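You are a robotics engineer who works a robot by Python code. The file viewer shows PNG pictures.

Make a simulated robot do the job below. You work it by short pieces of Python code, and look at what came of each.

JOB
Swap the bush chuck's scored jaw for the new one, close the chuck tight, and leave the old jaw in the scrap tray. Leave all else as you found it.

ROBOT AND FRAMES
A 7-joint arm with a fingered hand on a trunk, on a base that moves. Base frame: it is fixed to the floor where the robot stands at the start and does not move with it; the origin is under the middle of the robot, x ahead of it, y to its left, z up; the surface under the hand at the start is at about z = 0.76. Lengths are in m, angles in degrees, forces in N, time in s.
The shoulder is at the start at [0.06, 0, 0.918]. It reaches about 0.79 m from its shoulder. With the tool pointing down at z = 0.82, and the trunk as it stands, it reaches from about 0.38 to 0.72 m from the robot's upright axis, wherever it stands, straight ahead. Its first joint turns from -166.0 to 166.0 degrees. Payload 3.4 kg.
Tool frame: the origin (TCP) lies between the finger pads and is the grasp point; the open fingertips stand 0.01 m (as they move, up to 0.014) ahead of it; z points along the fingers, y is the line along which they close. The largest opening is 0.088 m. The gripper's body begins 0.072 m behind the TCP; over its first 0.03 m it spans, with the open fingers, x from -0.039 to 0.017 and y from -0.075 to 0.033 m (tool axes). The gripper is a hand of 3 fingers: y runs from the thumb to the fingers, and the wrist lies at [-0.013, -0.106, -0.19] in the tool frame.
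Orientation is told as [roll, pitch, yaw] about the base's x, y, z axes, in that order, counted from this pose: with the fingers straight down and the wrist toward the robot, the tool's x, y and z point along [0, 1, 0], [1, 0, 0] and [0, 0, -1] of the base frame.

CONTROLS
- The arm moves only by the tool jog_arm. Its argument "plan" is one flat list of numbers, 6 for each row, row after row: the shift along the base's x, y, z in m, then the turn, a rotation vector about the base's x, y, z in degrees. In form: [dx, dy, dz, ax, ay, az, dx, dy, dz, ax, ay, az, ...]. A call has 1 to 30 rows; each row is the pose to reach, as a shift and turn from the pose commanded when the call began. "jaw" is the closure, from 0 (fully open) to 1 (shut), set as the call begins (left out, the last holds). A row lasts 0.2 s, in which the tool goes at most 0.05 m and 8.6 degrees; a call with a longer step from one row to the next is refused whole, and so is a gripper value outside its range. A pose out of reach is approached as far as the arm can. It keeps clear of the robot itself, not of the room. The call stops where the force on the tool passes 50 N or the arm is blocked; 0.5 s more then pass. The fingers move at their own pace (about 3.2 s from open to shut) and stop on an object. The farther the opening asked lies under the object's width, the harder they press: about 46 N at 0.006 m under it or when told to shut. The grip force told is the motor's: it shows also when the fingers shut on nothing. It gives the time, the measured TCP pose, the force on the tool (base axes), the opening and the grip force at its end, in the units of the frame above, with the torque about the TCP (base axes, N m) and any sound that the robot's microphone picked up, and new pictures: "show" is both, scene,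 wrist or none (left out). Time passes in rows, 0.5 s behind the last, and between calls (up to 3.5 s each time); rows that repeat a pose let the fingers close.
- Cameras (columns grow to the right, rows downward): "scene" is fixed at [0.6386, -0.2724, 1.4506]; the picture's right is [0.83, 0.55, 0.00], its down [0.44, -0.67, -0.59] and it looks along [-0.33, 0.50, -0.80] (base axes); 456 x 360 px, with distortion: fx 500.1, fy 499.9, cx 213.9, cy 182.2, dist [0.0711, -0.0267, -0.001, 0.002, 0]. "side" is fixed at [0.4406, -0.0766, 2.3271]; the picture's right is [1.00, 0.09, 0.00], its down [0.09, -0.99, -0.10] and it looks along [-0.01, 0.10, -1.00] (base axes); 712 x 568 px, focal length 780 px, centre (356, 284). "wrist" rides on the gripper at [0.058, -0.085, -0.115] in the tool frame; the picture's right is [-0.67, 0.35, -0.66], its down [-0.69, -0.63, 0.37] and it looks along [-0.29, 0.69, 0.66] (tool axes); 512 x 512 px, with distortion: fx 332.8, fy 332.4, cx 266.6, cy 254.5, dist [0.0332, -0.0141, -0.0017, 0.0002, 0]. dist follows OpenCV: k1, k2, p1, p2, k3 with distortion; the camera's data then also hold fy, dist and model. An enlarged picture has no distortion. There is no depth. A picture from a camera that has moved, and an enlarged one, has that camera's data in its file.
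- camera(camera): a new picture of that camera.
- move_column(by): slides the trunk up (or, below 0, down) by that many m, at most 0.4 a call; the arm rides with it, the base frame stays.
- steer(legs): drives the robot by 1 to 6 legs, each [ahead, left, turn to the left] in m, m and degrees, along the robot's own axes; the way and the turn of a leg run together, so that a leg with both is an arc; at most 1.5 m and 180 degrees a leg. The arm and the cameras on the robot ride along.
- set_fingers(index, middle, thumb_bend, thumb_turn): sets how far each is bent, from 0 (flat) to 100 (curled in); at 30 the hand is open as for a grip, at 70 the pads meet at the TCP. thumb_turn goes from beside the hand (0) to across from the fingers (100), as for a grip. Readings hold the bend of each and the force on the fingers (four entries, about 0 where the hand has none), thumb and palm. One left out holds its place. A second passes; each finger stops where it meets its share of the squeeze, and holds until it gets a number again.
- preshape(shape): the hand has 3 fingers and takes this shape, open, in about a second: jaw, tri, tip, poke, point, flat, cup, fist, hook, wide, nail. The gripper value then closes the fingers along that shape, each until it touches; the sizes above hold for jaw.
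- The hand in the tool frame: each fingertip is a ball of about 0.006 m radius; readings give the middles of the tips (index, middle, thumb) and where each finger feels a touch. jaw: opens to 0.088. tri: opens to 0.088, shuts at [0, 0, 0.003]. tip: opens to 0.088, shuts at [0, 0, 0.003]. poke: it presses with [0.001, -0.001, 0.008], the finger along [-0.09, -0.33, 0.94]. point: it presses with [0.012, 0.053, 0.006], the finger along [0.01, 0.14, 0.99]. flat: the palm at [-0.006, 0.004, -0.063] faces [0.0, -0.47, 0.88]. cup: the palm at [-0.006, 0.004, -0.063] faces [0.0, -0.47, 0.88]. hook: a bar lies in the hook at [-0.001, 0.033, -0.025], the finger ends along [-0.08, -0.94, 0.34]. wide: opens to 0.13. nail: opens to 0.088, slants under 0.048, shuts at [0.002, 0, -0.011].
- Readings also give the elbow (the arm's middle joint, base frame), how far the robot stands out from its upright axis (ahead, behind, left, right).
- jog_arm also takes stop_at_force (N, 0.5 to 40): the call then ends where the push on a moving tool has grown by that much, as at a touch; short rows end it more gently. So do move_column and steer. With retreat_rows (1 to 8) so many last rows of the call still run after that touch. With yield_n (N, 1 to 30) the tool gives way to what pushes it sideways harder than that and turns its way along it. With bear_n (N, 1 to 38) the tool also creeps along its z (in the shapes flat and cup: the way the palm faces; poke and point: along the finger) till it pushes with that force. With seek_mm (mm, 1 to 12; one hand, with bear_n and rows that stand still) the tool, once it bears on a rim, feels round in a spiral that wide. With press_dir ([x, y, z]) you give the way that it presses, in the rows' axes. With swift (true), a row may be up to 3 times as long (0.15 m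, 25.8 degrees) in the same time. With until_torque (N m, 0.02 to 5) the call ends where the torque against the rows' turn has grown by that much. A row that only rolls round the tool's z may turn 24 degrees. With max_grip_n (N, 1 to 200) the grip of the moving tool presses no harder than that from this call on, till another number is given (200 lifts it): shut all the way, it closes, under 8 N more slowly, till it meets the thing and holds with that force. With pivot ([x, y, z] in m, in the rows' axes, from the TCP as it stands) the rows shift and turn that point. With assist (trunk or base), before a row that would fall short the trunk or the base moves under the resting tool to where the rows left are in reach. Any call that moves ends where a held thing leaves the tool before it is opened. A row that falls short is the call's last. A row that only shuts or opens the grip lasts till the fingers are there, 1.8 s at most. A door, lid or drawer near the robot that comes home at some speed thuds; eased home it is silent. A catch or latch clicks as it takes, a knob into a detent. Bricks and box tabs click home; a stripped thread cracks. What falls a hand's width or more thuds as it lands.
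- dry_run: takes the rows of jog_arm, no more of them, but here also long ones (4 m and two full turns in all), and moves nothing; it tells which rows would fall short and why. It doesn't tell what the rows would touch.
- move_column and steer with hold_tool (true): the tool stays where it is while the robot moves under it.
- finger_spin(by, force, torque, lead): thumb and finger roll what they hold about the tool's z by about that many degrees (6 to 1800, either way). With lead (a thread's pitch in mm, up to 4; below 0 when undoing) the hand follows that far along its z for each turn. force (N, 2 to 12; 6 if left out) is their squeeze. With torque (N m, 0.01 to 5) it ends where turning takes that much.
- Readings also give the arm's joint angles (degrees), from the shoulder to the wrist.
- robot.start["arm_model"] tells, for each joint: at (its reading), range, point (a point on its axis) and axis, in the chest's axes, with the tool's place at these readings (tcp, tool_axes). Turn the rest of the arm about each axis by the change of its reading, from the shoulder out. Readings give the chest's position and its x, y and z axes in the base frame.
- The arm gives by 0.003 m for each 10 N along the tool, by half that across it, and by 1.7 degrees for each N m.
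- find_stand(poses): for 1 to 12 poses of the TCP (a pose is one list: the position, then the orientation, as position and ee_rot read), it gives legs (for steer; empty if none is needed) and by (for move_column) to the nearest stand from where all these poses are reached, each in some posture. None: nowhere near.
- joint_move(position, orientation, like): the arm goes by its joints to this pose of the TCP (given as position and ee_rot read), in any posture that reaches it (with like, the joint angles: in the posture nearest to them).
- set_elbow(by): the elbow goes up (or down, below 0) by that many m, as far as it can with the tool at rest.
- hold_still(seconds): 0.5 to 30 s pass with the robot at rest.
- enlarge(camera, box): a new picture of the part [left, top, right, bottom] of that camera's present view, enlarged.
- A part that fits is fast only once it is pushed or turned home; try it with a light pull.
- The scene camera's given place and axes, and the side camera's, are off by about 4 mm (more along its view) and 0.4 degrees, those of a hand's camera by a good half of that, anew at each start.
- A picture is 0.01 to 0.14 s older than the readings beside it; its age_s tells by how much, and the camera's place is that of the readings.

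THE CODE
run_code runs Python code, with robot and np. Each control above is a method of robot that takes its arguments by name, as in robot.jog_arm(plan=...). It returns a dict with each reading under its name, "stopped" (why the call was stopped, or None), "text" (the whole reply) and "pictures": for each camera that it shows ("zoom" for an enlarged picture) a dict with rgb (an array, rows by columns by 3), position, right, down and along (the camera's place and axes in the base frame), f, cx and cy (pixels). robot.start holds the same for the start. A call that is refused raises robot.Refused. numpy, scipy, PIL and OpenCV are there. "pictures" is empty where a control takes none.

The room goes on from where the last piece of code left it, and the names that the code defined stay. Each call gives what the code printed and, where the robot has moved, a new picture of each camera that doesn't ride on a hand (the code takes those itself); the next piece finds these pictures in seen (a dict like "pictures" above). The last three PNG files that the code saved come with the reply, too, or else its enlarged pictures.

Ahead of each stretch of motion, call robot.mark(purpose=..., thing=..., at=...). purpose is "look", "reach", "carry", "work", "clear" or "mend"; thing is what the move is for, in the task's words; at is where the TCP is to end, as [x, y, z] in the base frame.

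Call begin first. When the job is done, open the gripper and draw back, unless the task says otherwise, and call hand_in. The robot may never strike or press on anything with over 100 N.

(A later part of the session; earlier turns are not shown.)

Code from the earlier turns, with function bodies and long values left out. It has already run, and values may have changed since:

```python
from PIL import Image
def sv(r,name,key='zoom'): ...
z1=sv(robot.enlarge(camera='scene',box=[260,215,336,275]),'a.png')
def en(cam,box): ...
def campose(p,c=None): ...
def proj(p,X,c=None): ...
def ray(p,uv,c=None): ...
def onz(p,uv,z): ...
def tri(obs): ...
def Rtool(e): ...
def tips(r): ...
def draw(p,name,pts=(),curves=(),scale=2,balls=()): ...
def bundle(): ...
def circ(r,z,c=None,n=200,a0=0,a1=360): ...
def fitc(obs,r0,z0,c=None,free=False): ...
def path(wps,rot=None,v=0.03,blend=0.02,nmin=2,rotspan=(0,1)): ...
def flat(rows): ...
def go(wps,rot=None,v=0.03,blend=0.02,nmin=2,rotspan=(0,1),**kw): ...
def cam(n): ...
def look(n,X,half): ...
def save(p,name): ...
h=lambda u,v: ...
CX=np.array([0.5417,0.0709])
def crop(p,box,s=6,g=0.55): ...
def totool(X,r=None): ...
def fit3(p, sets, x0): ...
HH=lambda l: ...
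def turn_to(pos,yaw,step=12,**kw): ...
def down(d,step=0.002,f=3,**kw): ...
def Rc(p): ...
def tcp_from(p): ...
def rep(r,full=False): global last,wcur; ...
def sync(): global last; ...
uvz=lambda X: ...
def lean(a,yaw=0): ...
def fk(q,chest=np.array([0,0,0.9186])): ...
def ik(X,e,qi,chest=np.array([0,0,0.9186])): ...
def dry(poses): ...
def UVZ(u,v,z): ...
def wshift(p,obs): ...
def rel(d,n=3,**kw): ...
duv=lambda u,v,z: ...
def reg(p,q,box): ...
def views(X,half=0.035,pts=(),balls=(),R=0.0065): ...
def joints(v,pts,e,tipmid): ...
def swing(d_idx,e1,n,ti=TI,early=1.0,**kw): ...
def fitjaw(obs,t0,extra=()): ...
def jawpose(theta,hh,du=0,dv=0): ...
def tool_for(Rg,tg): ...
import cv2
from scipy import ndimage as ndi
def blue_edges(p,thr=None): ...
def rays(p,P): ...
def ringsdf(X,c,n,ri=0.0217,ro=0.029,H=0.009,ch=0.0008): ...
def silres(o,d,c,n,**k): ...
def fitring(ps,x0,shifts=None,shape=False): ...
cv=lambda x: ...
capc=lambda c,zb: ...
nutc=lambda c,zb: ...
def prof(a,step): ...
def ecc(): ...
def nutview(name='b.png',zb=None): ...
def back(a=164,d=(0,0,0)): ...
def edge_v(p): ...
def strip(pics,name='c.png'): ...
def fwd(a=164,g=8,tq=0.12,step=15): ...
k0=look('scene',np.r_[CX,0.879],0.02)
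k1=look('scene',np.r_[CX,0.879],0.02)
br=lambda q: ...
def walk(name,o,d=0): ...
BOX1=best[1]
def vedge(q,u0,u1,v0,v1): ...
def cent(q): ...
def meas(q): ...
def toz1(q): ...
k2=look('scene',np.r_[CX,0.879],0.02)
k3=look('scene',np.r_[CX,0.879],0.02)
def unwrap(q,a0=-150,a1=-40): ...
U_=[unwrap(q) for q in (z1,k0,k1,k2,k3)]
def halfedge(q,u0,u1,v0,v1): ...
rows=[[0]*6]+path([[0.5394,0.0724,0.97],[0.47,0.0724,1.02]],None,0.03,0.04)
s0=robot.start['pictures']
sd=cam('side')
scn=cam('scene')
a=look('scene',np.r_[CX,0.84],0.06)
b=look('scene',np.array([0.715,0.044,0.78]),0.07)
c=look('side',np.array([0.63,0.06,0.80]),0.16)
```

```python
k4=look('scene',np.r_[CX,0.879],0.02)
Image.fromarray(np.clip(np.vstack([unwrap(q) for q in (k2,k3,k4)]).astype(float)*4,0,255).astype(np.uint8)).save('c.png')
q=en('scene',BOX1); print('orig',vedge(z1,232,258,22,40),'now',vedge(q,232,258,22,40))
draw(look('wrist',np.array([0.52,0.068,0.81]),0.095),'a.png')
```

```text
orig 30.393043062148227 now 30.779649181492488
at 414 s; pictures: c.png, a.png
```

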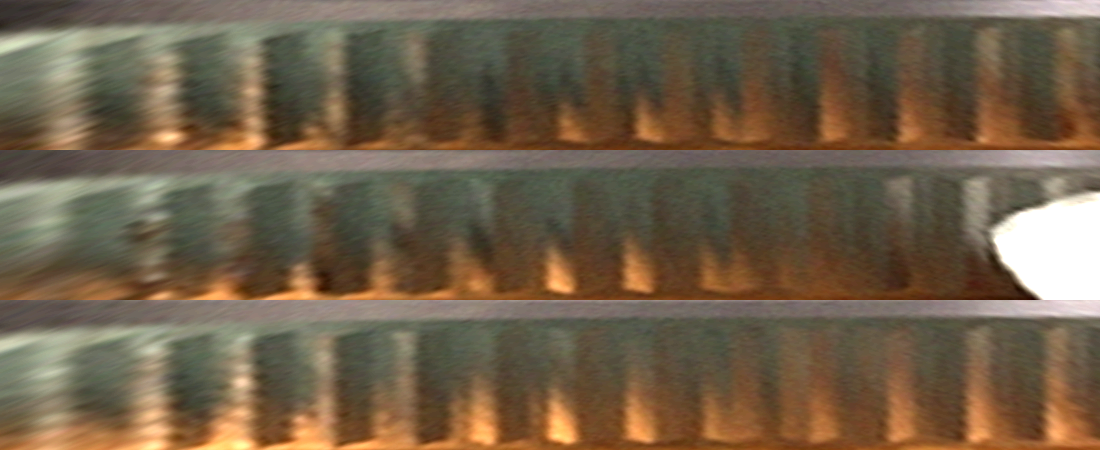

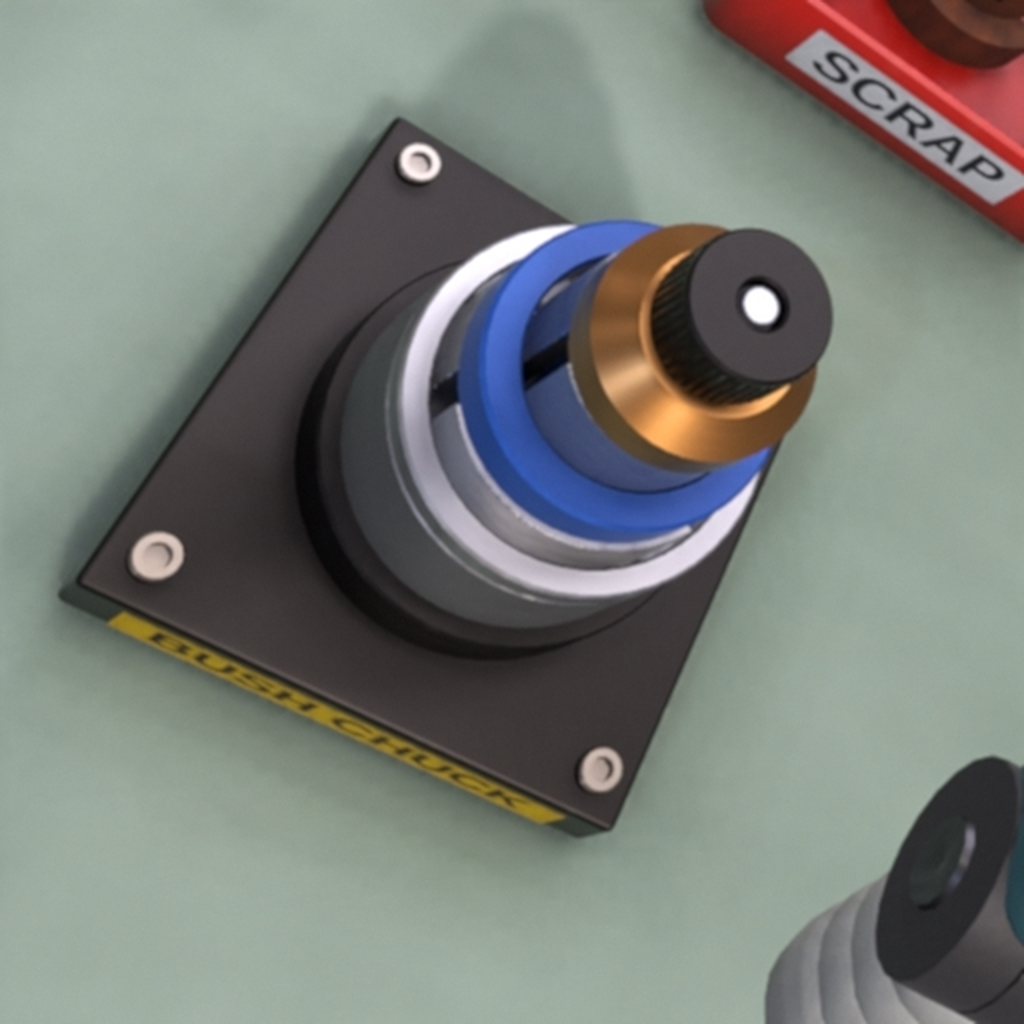

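Request:
hand_in()

```text
Handed in.
```

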